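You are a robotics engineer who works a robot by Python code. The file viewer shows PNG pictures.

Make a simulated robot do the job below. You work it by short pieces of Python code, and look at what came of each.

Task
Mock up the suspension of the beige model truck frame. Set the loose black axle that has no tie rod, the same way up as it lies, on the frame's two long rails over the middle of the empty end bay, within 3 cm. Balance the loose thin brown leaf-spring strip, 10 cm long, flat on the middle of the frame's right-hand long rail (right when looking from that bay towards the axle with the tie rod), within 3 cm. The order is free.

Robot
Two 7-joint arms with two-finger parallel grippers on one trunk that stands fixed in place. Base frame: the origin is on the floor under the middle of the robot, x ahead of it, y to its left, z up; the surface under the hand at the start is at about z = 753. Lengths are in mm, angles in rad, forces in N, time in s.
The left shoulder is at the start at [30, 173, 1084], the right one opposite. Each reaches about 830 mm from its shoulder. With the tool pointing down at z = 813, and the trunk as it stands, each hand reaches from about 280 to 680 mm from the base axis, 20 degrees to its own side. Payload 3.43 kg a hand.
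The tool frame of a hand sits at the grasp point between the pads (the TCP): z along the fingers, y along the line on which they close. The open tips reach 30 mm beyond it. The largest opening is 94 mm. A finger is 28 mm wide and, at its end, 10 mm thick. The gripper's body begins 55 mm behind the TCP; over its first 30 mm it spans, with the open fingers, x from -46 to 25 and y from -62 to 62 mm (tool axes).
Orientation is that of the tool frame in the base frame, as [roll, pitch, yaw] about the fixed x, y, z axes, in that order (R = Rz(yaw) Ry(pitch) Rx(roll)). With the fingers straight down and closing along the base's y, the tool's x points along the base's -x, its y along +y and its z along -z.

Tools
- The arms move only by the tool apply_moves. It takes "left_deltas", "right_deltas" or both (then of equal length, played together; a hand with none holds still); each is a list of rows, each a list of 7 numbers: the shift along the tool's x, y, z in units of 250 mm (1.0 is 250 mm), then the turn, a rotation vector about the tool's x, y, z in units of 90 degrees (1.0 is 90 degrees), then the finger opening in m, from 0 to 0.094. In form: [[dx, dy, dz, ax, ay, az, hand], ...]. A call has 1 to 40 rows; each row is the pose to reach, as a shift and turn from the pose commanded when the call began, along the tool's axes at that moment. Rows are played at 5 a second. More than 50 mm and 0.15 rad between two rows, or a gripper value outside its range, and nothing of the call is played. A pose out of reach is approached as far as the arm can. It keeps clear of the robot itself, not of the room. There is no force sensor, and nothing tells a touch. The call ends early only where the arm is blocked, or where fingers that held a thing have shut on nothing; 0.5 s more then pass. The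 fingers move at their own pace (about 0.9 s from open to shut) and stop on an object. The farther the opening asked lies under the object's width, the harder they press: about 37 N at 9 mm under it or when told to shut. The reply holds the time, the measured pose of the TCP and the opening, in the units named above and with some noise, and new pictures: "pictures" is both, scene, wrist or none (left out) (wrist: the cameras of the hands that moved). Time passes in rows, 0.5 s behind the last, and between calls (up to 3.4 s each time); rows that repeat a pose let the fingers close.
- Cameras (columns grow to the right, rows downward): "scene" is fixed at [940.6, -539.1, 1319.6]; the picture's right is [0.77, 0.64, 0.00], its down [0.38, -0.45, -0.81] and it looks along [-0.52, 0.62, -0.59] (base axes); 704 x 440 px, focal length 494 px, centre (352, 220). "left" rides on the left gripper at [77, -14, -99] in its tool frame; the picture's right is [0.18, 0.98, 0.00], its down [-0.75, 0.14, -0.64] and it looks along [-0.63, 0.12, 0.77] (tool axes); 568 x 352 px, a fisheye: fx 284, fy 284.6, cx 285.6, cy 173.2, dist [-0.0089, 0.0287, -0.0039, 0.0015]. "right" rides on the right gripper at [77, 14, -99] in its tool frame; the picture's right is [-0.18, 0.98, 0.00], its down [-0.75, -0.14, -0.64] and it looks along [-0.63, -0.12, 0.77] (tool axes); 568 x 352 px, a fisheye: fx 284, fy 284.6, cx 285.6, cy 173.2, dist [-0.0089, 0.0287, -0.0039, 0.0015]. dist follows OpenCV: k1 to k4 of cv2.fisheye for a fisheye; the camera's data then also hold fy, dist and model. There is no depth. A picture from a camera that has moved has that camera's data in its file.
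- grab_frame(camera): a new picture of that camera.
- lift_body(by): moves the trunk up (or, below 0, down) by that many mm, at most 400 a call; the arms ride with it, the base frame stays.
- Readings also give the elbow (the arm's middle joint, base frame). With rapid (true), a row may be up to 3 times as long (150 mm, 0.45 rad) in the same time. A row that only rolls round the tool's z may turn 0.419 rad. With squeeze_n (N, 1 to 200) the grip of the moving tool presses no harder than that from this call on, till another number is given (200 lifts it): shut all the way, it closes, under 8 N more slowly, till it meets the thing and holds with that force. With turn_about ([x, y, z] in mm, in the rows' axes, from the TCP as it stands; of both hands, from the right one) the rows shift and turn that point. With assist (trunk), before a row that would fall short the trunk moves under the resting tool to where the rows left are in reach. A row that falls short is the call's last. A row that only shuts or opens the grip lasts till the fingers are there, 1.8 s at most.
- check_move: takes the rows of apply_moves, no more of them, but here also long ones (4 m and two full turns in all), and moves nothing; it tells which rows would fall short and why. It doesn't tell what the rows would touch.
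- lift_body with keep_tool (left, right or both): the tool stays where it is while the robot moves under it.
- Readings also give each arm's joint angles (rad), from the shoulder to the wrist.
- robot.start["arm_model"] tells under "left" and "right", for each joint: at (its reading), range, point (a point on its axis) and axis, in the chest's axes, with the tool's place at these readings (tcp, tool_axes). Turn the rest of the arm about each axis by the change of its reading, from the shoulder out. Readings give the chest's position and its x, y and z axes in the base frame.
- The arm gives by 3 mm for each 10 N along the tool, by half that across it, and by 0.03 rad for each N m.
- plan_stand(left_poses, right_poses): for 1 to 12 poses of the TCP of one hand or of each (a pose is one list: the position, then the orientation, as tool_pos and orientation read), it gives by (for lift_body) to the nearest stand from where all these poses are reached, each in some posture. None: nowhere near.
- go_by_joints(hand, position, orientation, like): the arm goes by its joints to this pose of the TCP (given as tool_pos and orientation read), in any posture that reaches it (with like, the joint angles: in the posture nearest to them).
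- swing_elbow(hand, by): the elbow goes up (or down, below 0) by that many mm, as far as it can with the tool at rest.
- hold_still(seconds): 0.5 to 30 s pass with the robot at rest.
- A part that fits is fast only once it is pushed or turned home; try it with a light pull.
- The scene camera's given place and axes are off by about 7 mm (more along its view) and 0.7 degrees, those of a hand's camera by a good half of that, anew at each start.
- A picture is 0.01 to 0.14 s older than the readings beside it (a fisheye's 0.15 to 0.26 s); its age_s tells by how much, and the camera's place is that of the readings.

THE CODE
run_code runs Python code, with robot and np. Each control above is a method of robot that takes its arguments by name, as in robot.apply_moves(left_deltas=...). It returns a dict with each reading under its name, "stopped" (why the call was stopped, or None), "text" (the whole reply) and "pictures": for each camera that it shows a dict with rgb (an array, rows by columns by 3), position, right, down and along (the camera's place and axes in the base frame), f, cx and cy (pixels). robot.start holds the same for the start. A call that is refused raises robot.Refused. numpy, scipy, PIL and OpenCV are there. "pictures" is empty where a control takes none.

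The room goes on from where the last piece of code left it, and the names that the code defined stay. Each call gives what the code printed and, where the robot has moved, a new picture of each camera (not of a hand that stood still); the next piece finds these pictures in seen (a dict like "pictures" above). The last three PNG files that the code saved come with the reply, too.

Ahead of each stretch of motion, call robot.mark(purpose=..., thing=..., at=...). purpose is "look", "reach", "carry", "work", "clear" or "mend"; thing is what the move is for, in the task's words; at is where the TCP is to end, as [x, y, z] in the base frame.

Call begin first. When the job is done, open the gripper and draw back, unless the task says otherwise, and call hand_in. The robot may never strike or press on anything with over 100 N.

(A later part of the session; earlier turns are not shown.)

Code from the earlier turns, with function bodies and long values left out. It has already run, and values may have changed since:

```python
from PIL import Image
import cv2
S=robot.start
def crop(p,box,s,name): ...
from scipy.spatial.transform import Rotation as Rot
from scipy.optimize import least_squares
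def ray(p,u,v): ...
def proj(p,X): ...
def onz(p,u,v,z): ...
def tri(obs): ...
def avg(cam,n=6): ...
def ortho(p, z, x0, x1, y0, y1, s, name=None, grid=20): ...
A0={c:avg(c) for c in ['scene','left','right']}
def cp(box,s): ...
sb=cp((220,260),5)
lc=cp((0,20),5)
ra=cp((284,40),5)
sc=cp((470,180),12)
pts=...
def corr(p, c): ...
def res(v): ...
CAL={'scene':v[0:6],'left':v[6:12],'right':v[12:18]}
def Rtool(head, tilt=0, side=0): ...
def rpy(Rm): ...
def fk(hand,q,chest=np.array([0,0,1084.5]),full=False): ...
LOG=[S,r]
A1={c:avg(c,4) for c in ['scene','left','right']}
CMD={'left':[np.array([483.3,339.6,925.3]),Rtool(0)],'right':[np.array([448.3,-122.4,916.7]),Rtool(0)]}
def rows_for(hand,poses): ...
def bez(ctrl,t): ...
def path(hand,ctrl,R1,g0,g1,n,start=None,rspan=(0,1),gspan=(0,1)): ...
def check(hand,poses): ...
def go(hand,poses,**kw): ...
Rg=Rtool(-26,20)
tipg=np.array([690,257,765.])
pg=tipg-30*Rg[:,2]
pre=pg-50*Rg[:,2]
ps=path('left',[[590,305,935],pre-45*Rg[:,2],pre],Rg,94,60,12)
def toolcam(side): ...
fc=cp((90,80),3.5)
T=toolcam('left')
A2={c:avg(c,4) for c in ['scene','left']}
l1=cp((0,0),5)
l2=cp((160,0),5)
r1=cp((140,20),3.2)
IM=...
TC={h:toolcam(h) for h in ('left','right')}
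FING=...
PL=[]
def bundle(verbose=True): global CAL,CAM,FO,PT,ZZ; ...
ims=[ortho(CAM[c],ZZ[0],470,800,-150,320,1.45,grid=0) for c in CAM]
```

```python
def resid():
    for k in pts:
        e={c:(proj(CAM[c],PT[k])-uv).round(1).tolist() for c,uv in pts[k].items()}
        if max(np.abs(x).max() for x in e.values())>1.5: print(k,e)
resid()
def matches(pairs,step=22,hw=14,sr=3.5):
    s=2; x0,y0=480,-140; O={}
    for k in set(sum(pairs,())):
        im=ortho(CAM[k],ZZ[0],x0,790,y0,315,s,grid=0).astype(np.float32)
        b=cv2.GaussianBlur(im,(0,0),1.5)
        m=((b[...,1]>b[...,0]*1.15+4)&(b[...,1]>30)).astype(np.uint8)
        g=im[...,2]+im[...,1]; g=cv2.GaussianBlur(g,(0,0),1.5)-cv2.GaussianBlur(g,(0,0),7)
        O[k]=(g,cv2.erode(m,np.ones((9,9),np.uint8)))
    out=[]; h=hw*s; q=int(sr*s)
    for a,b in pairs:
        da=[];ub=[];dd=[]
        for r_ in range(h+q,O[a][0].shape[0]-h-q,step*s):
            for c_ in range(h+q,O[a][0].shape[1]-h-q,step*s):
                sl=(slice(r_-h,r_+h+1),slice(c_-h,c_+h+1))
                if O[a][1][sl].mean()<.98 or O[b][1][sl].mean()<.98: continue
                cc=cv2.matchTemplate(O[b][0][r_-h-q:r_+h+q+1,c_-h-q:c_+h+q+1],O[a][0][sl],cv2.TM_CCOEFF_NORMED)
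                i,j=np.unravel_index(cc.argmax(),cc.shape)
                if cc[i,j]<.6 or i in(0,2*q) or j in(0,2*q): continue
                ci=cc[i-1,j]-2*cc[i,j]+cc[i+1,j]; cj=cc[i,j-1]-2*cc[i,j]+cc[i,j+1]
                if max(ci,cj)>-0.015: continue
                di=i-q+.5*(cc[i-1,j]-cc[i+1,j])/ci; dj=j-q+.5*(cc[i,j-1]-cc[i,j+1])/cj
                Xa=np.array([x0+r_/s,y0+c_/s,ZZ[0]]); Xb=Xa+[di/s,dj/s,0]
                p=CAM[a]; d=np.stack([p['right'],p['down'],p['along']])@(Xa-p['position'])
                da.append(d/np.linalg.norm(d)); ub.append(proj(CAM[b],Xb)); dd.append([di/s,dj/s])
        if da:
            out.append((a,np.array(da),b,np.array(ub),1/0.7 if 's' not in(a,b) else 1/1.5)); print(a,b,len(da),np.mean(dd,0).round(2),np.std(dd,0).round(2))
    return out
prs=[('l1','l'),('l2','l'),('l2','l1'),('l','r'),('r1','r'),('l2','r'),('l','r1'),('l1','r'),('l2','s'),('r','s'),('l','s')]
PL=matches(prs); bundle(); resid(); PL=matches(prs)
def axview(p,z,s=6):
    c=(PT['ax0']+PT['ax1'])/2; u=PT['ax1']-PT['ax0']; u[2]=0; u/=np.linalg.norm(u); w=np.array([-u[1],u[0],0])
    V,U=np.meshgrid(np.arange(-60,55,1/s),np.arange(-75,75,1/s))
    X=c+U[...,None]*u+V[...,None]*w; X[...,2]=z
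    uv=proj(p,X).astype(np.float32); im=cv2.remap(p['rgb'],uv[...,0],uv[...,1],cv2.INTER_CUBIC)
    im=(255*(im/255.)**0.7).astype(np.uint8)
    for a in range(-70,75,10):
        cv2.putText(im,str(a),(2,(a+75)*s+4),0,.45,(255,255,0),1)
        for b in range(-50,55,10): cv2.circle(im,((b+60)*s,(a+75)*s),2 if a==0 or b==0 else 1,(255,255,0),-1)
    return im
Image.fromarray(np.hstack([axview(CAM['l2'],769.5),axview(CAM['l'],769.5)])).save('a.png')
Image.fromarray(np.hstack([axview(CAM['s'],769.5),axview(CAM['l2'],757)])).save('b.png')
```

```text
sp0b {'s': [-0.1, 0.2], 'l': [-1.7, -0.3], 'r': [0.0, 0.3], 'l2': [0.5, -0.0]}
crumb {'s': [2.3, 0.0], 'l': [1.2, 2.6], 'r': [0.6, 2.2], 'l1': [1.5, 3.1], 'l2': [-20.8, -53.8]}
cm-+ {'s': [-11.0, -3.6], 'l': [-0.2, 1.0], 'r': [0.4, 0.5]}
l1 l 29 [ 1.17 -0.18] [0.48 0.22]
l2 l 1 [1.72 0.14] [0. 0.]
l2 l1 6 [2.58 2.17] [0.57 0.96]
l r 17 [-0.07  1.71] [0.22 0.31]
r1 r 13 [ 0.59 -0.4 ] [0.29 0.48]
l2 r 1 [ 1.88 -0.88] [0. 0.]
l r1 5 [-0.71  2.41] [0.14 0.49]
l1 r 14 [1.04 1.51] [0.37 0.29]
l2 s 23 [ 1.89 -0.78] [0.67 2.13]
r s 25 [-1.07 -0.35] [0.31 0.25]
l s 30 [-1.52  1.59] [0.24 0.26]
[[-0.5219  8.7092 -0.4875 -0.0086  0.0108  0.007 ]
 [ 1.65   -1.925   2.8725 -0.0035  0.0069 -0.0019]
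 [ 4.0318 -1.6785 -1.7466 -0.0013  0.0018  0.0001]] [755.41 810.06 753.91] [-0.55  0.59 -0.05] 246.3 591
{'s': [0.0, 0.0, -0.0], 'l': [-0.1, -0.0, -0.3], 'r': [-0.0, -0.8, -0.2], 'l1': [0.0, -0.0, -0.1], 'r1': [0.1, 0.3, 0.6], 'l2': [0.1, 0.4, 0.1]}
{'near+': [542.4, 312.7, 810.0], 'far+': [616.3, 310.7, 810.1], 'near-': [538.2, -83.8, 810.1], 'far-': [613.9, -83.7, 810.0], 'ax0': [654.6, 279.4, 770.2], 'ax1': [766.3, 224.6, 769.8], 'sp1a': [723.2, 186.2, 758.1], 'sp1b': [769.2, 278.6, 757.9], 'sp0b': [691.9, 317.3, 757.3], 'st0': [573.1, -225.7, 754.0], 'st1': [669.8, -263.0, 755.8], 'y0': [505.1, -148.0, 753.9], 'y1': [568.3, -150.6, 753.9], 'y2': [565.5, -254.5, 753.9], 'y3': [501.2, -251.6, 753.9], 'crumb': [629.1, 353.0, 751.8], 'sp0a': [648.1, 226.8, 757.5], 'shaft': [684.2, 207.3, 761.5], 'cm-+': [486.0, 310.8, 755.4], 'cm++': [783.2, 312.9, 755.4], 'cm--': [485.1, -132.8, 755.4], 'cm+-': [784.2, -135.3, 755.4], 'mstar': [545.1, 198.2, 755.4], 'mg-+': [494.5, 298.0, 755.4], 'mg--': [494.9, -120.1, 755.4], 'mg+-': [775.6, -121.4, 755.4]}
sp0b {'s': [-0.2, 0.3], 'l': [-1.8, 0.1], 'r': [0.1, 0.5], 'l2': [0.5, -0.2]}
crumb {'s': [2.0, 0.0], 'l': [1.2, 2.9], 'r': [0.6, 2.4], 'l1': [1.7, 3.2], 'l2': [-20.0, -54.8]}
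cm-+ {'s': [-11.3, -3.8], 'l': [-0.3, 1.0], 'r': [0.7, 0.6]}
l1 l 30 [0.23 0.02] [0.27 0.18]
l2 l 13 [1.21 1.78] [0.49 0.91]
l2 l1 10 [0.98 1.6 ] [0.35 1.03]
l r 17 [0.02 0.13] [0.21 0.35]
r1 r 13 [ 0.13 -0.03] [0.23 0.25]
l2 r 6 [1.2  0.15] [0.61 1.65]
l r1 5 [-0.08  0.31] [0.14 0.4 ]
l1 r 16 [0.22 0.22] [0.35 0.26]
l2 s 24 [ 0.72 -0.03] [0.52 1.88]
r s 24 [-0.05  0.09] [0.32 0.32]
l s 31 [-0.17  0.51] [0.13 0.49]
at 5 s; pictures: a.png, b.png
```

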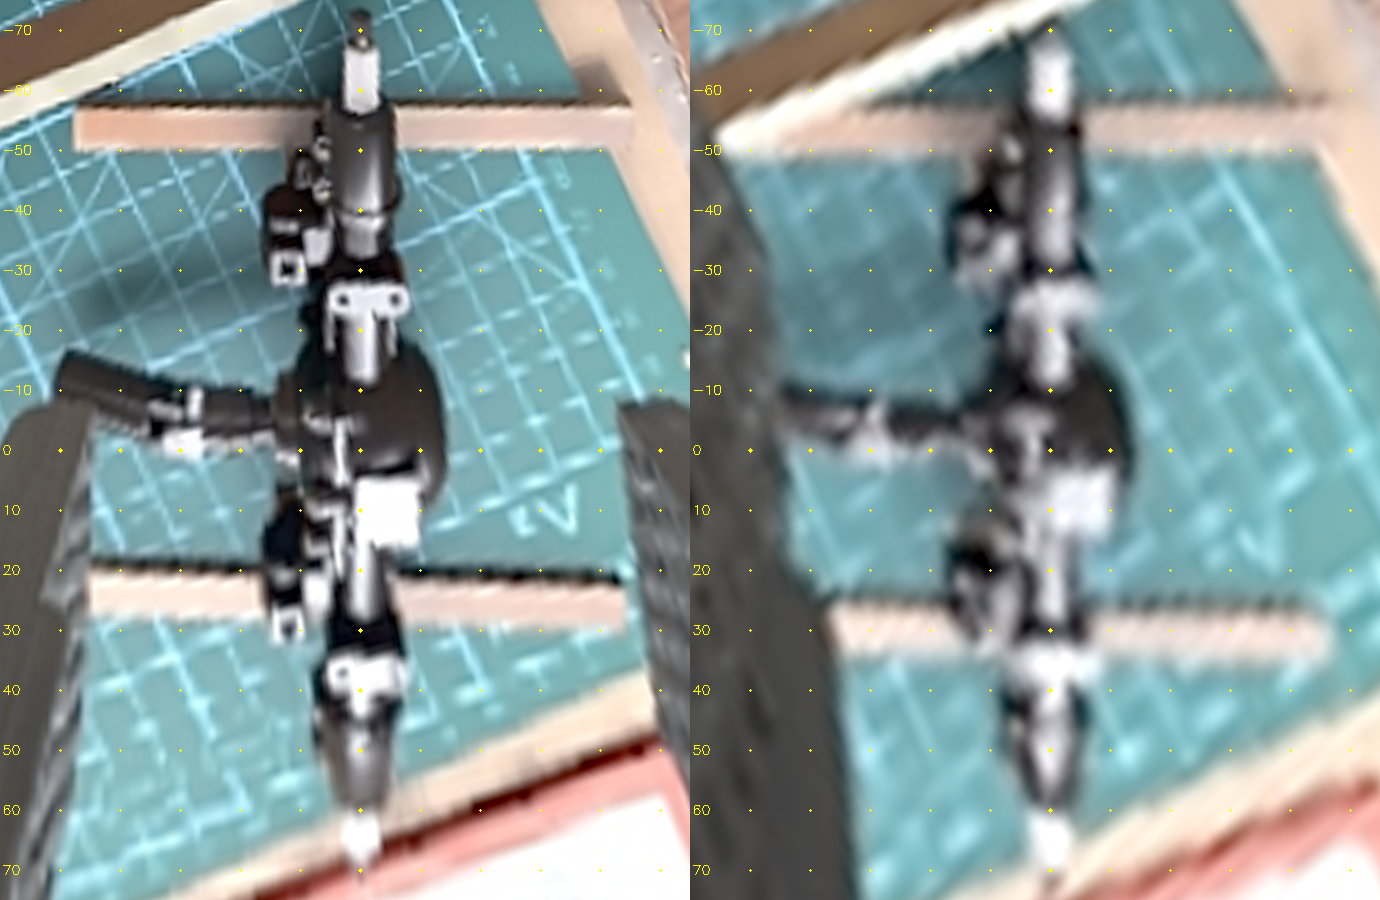

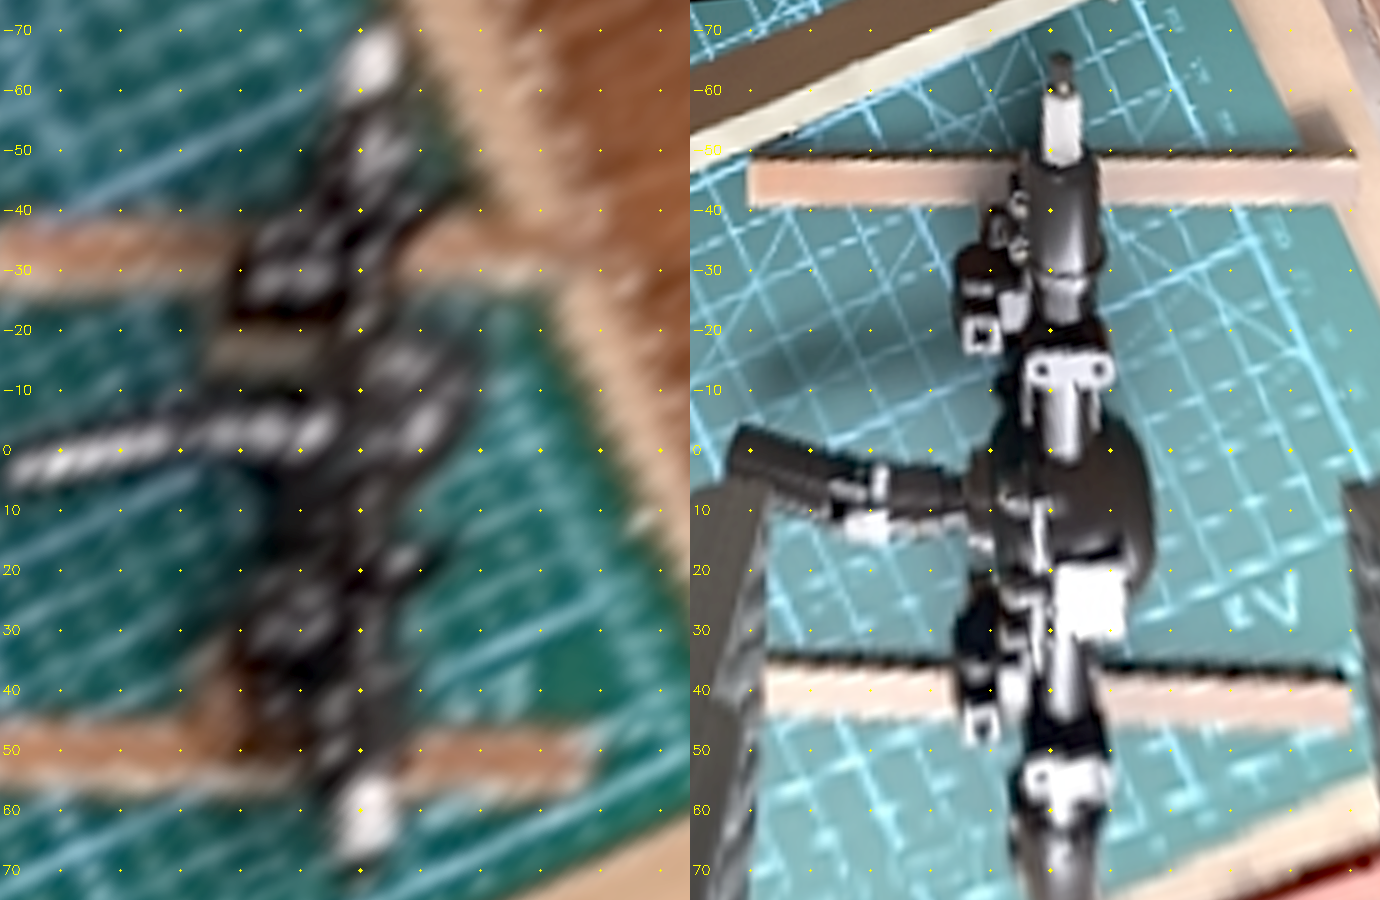

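```python
pts['crumb']['l2']=(430.8,99); pts['cm-+'].pop('s')
PL=[m for m in PL if m[0]!='l2']; bundle(False); PL=matches(prs); bundle(); resid(); PL=matches(prs)
Image.fromarray(np.hstack([axview(CAM['l2'],769.5),axview(CAM['l'],769.5)])).save('a.png')
Image.fromarray(np.hstack([axview(CAM['s'],757),axview(CAM['l2'],757)])).save('b.png')
```

```text
[[ 0.0226  7.9768 -0.0649 -0.0094  0.0099  0.0081]
 [ 1.982  -1.7085  2.6229 -0.0024  0.0049 -0.0022]
 [ 4.1489 -1.4842 -2.3338 -0.0012  0.0009 -0.0003]] [756.03 810.32 754.45] [-0.52  0.68 -0.12] 319.8 533
{'s': [-0.0, -0.0, -0.0], 'l': [0.1, 0.0, -0.0], 'r': [-0.1, -0.5, -0.3], 'l1': [0.0, 0.1, 0.1], 'r1': [-0.0, 0.5, 0.5], 'l2': [-0.1, -0.0, -0.3]}
l1 l 30 [ 0.1  -0.07] [0.25 0.18]
l2 l 4 [2.48 1.54] [0.57 0.85]
l2 l1 5 [2.78 1.6 ] [0.39 1.04]
l r 16 [0.   0.03] [0.24 0.27]
r1 r 12 [ 0.13 -0.02] [0.23 0.25]
l r1 5 [-0.1   0.17] [0.16 0.26]
l1 r 15 [0.07 0.01] [0.35 0.21]
l2 s 9 [2.77 0.41] [0.39 1.76]
r s 24 [ 0.13 -0.33] [0.4 0.2]
l s 32 [-0.06 -0.03] [0.19 0.25]
[[-1.8632  6.9708  1.9345 -0.0098  0.0121  0.0078]
 [ 1.9253 -1.8184  2.9685 -0.0022  0.0053 -0.0027]
 [ 4.0043 -1.5594 -2.0958 -0.0008  0.002   0.0001]] [756.47 810.69 754.93] [-0.54  0.62  0.02] 332.6 565
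{'s': [0.0, -0.0, -0.0], 'l': [-0.0, -0.0, -0.3], 'r': [0.0, -0.7, -0.3], 'l1': [-0.1, 0.0, -0.2], 'r1': [0.2, 0.4, 0.4], 'l2': [0.2, -0.0, 0.4]}
{'near+': [541.9, 312.4, 810.6], 'far+': [615.8, 310.6, 810.7], 'near-': [537.8, -83.7, 810.7], 'far-': [613.3, -83.6, 810.7], 'ax0': [654.2, 279.4, 770.4], 'ax1': [765.5, 224.6, 769.8], 'sp1a': [722.4, 185.9, 758.7], 'sp1b': [768.4, 278.4, 758.0], 'sp0b': [691.2, 317.1, 757.5], 'st0': [572.4, -225.2, 755.1], 'st1': [668.7, -262.5, 757.0], 'y0': [504.6, -147.7, 754.9], 'y1': [567.6, -150.4, 754.9], 'y2': [564.7, -254.0, 754.9], 'y3': [500.6, -251.1, 754.9], 'crumb': [628.6, 352.5, 752.1], 'sp0a': [647.7, 227.1, 757.6], 'shaft': [683.7, 207.6, 761.6], 'cm-+': [484.2, 310.1, 756.5], 'cm++': [782.1, 312.2, 756.5], 'cm--': [484.7, -132.6, 756.4], 'cm+-': [782.9, -135.1, 756.5], 'mstar': [544.4, 198.1, 756.5], 'mg-+': [494.0, 297.6, 756.5], 'mg--': [494.4, -119.9, 756.5], 'mg+-': [774.3, -121.3, 756.4]}
sp0b {'s': [-0.2, 0.2], 'l': [-1.6, 0.1], 'r': [-0.1, 0.4], 'l2': [0.4, -0.2]}
crumb {'s': [2.0, -0.0], 'l': [1.2, 3.0], 'r': [0.4, 2.3], 'l1': [1.7, 3.3], 'l2': [-4.1, -122.5]}
l1 l 29 [ 0.17 -0.06] [0.26 0.16]
l2 l 16 [ 1.71 -0.06] [0.71 1.45]
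l2 l1 12 [ 1.87 -0.37] [0.56 1.23]
l r 16 [0.01 0.06] [0.25 0.26]
r1 r 13 [ 0.1  -0.02] [0.29 0.25]
l2 r 3 [ 2.04 -0.94] [0.34 0.41]
l r1 5 [-0.08  0.21] [0.14 0.26]
l1 r 14 [ 0.14 -0.  ] [0.38 0.15]
l2 s 26 [1.72 0.38] [0.61 1.84]
r s 26 [ 0.09 -0.2 ] [0.44 0.19]
l s 30 [-0.06  0.05] [0.24 0.28]
at 5 s; pictures: a.png, b.png
```

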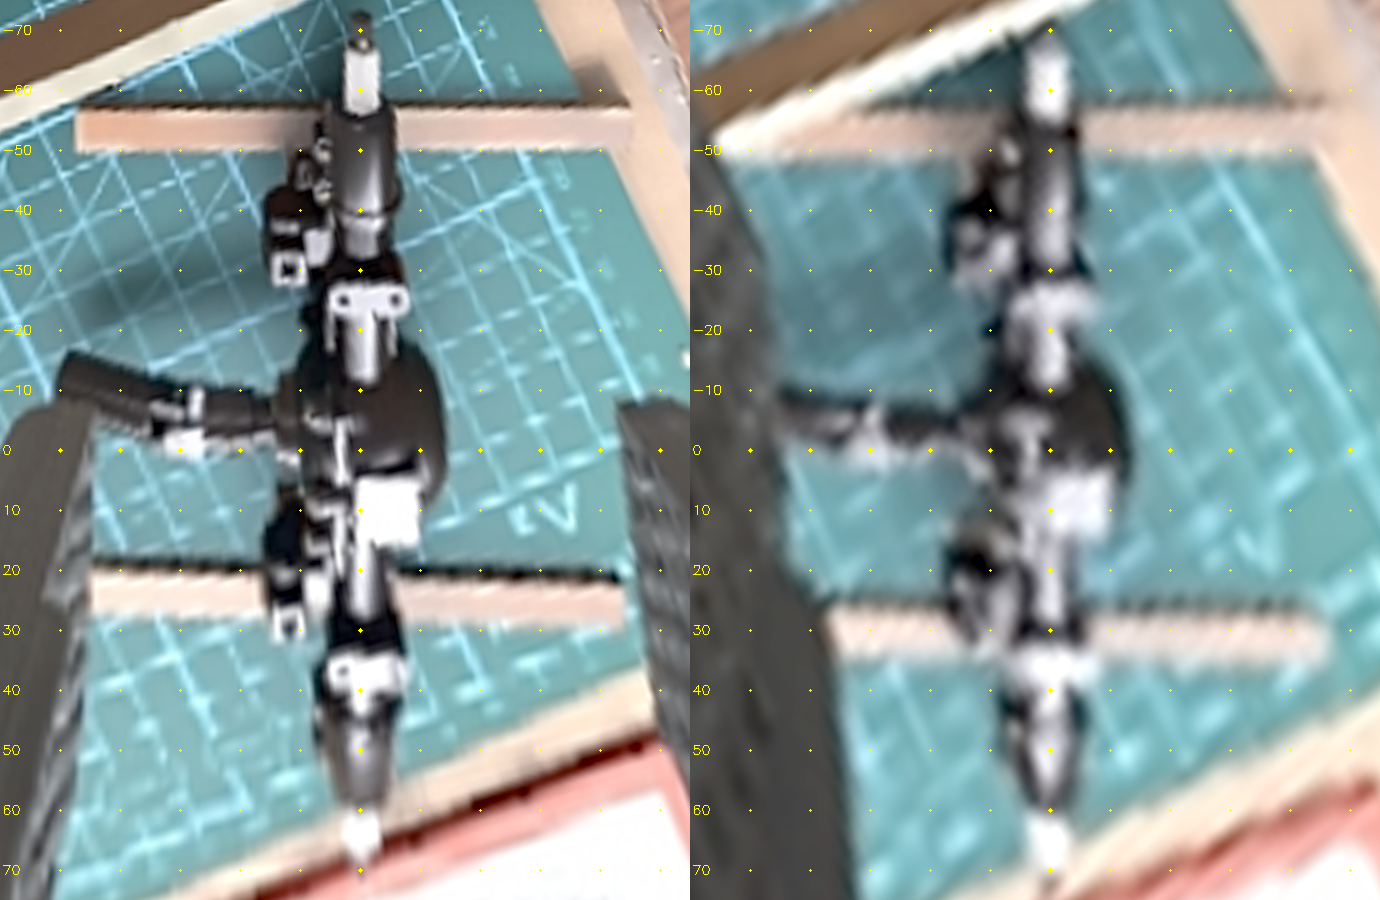

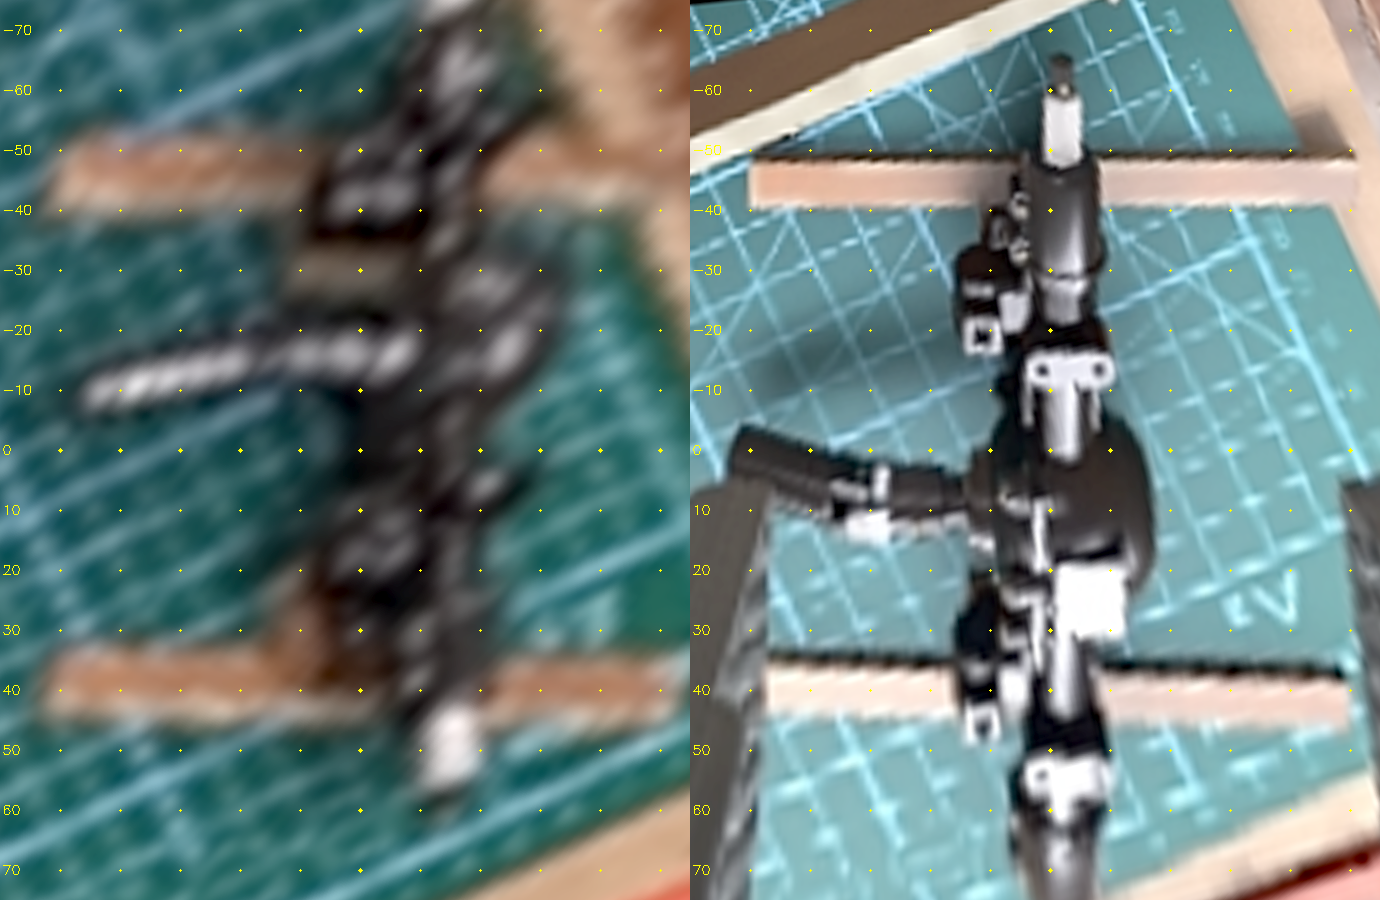

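```python
pts['crumb'].pop('l2')
PL=[m for m in PL if m[0]!='l2']; bundle(False); PL=matches(prs); bundle(); resid(); PL=matches(prs)
Image.fromarray(np.hstack([axview(CAM['l2'],PT['ax0'][2]),axview(CAM['l'],PT['ax0'][2])])).save('a.png')
Image.fromarray(np.hstack([axview(CAM['s'],PT['sp0a'][2]),axview(CAM['l2'],PT['sp0a'][2])])).save('b.png')
ims=[ortho(CAM[c],ZZ[1],520,640,170,330,4.2,grid=10) for c in ('l','l1','l2','s')]
Image.fromarray(np.vstack([np.hstack(ims[:2]),np.hstack(ims[2:4])])).save('c.png')
```

```text
[[-0.348   7.8086  0.5618 -0.0094  0.01    0.0081]
 [ 2.1566 -1.5337  2.8785 -0.001   0.0038 -0.0019]
 [ 4.111  -1.3766 -2.3072 -0.0004  0.001  -0.0003]] [756.16 810.47 754.61] [-0.54  0.63 -0.11] 33.7 525
{'s': [0.0, -0.0, -0.0], 'l': [0.0, 0.0, 0.1], 'r': [-0.1, -0.5, -0.3], 'l1': [-0.1, 0.0, 0.2], 'r1': [-0.1, 0.4, 0.4], 'l2': [0.1, 0.1, -0.4]}
l1 l 28 [ 0.15 -0.04] [0.25 0.18]
l2 l 6 [2.59 1.96] [0.4  0.83]
l2 l1 5 [2.45 1.02] [0.7  1.08]
l r 15 [0.04 0.05] [0.19 0.23]
r1 r 12 [ 0.16 -0.  ] [0.23 0.23]
l r1 5 [-0.08  0.21] [0.1 0.2]
l1 r 14 [0.11 0.03] [0.35 0.18]
l2 s 10 [2.77 0.75] [0.33 1.63]
r s 24 [ 0.13 -0.27] [0.41 0.19]
l s 30 [ 0.02 -0.  ] [0.18 0.21]
[[-1.733   6.775   2.5228 -0.0098  0.0116  0.0079]
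 [ 2.1115 -1.7373  3.207  -0.0014  0.0041 -0.0027]
 [ 3.9587 -1.493  -2.0897 -0.0003  0.0022  0.0001]] [756.68 810.87 755.15] [-0.55  0.58  0.03] 47.1 557
{'s': [-0.0, 0.0, 0.0], 'l': [-0.1, -0.1, -0.2], 'r': [-0.0, -0.7, -0.3], 'l1': [-0.2, -0.1, -0.2], 'r1': [0.1, 0.3, 0.3], 'l2': [0.4, 0.2, 0.4]}
{'near+': [541.6, 312.2, 810.8], 'far+': [616.0, 310.8, 810.9], 'near-': [537.5, -83.7, 810.9], 'far-': [612.9, -83.7, 810.9], 'ax0': [654.2, 279.6, 770.6], 'ax1': [765.1, 224.7, 770.0], 'sp1a': [721.9, 185.6, 758.9], 'sp1b': [768.0, 278.4, 758.3], 'sp0b': [691.0, 317.1, 757.9], 'st0': [572.0, -225.1, 755.3], 'st1': [668.3, -262.3, 757.2], 'y0': [504.3, -147.7, 755.1], 'y1': [567.3, -150.3, 755.1], 'y2': [564.4, -253.8, 755.2], 'y3': [500.4, -251.0, 755.2], 'crumb': [623.8, 349.5, 751.7], 'sp0a': [647.8, 227.4, 757.7], 'shaft': [683.6, 207.8, 761.7], 'cm-+': [484.0, 309.9, 756.7], 'cm++': [781.5, 311.8, 756.7], 'cm--': [484.4, -132.6, 756.7], 'cm+-': [782.4, -135.1, 756.7], 'mstar': [544.1, 198.0, 756.7], 'mg-+': [493.8, 297.4, 756.7], 'mg--': [494.1, -119.9, 756.7], 'mg+-': [773.8, -121.3, 756.7]}
l1 l 28 [ 0.17 -0.1 ] [0.24 0.17]
l2 l 15 [ 1.62 -0.6 ] [0.76 1.54]
l2 l1 9 [ 1.87 -0.53] [0.55 1.16]
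l r 16 [0.05 0.04] [0.18 0.25]
r1 r 14 [ 0.1  -0.02] [0.27 0.23]
l2 r 3 [ 1.98 -1.45] [0.35 0.47]
l r1 5 [-0.04  0.21] [0.08 0.18]
l1 r 15 [ 0.12 -0.01] [0.33 0.12]
l2 s 26 [1.7  0.27] [0.64 1.85]
r s 26 [ 0.09 -0.2 ] [0.43 0.19]
l s 31 [-0.01  0.07] [0.22 0.23]
at 5 s; pictures: a.png, b.png, c.png
```

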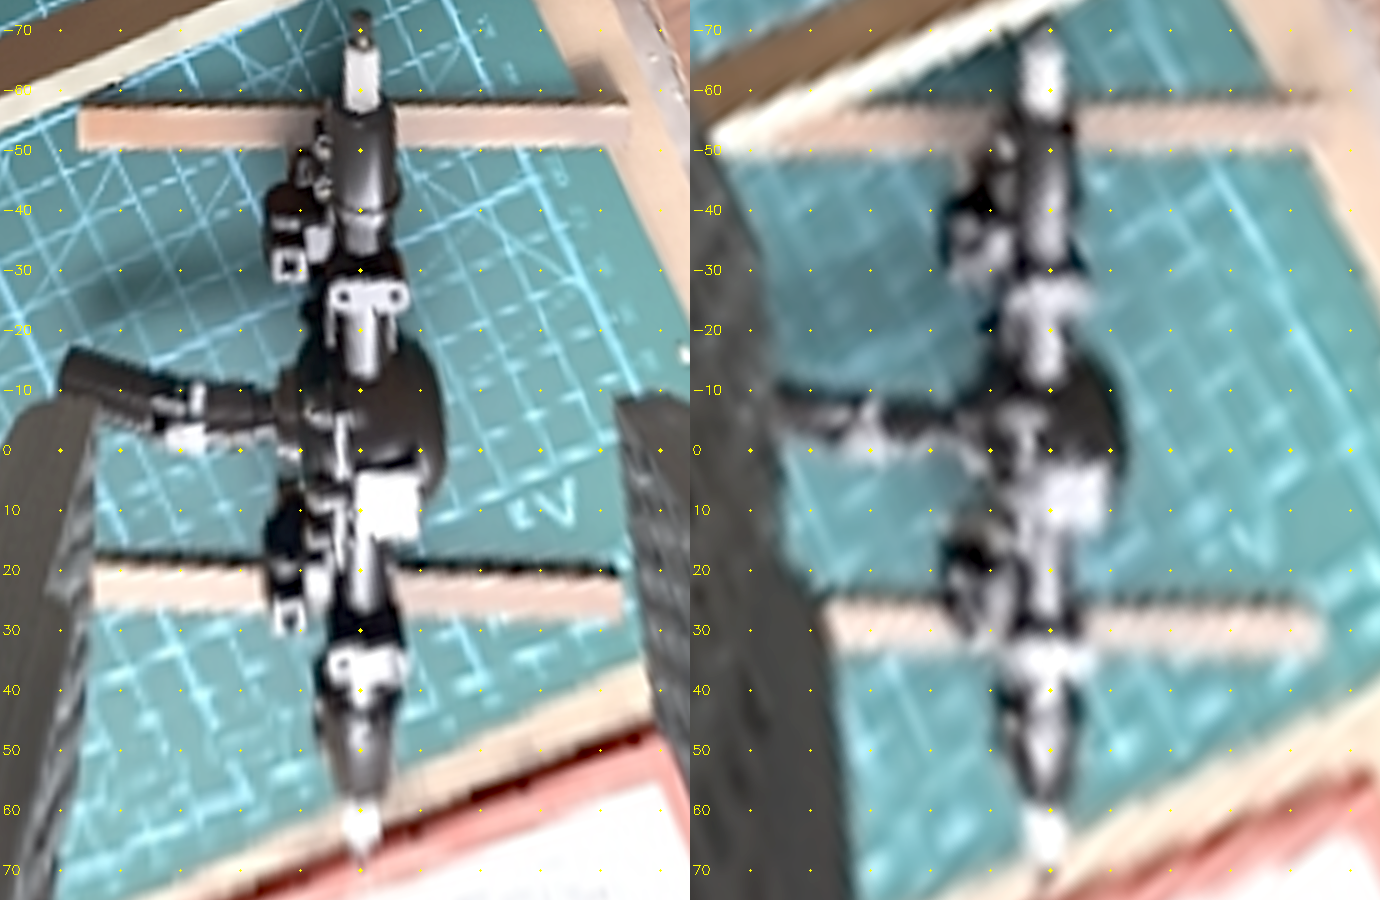

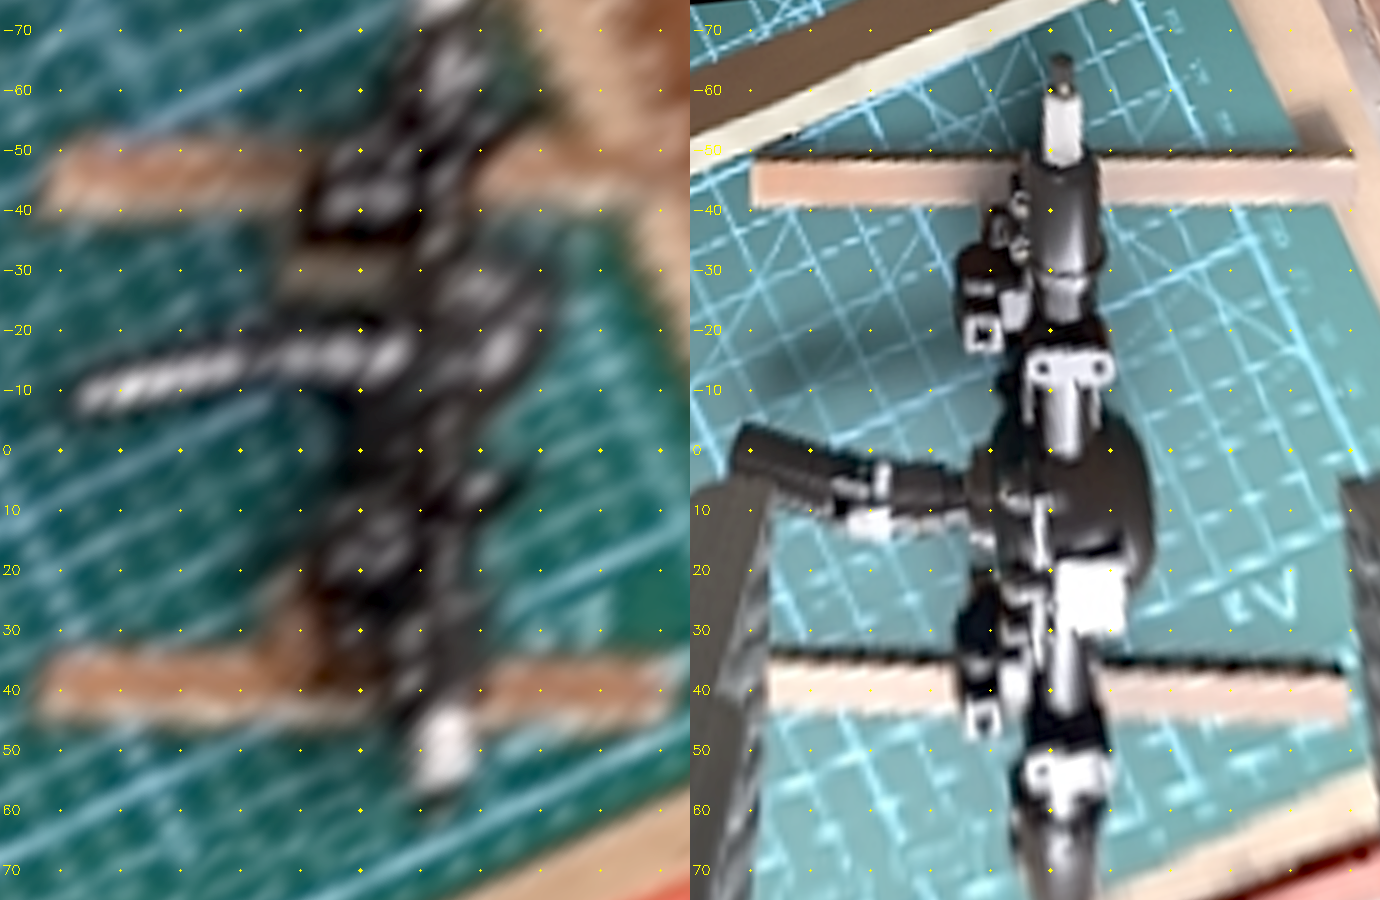

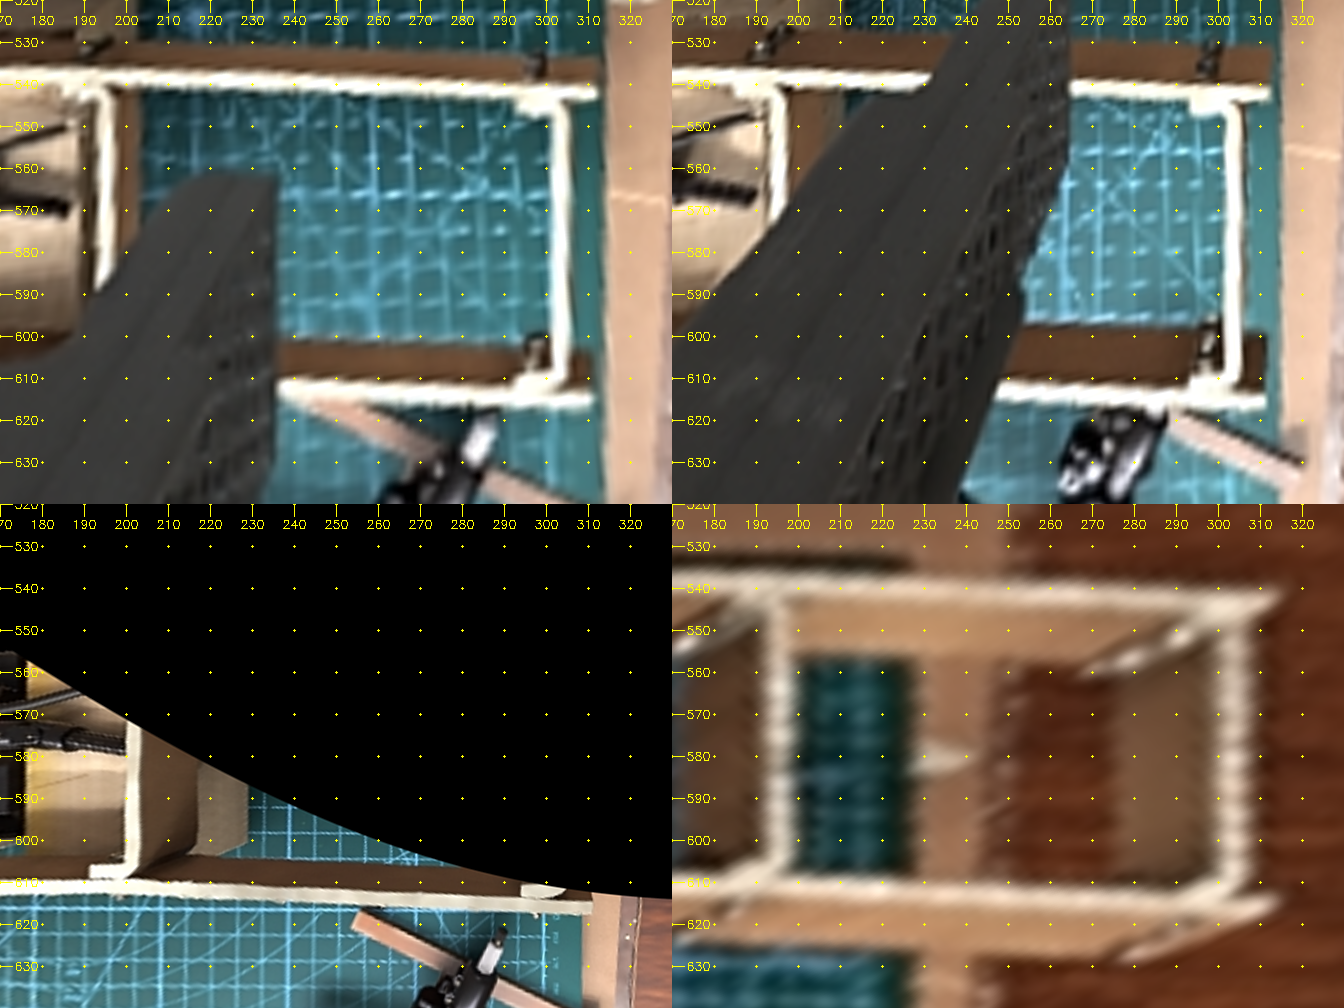

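```python
ims=[ortho(CAM[c],ZZ[0],590,800,20,330,3.3,grid=20) for c in ('l2','s')]
Image.fromarray(np.vstack(ims)).save('a.png')
ims=[ortho(CAM[c],ZZ[0],590,800,20,330,3.3,grid=20) for c in ('l','l1')]
Image.fromarray(np.vstack(ims)).save('b.png')
crop(A2['left'],(0,0,220,200),5,'c.png')
```

```text
at 5 s; pictures: a.png, b.png, c.png
```

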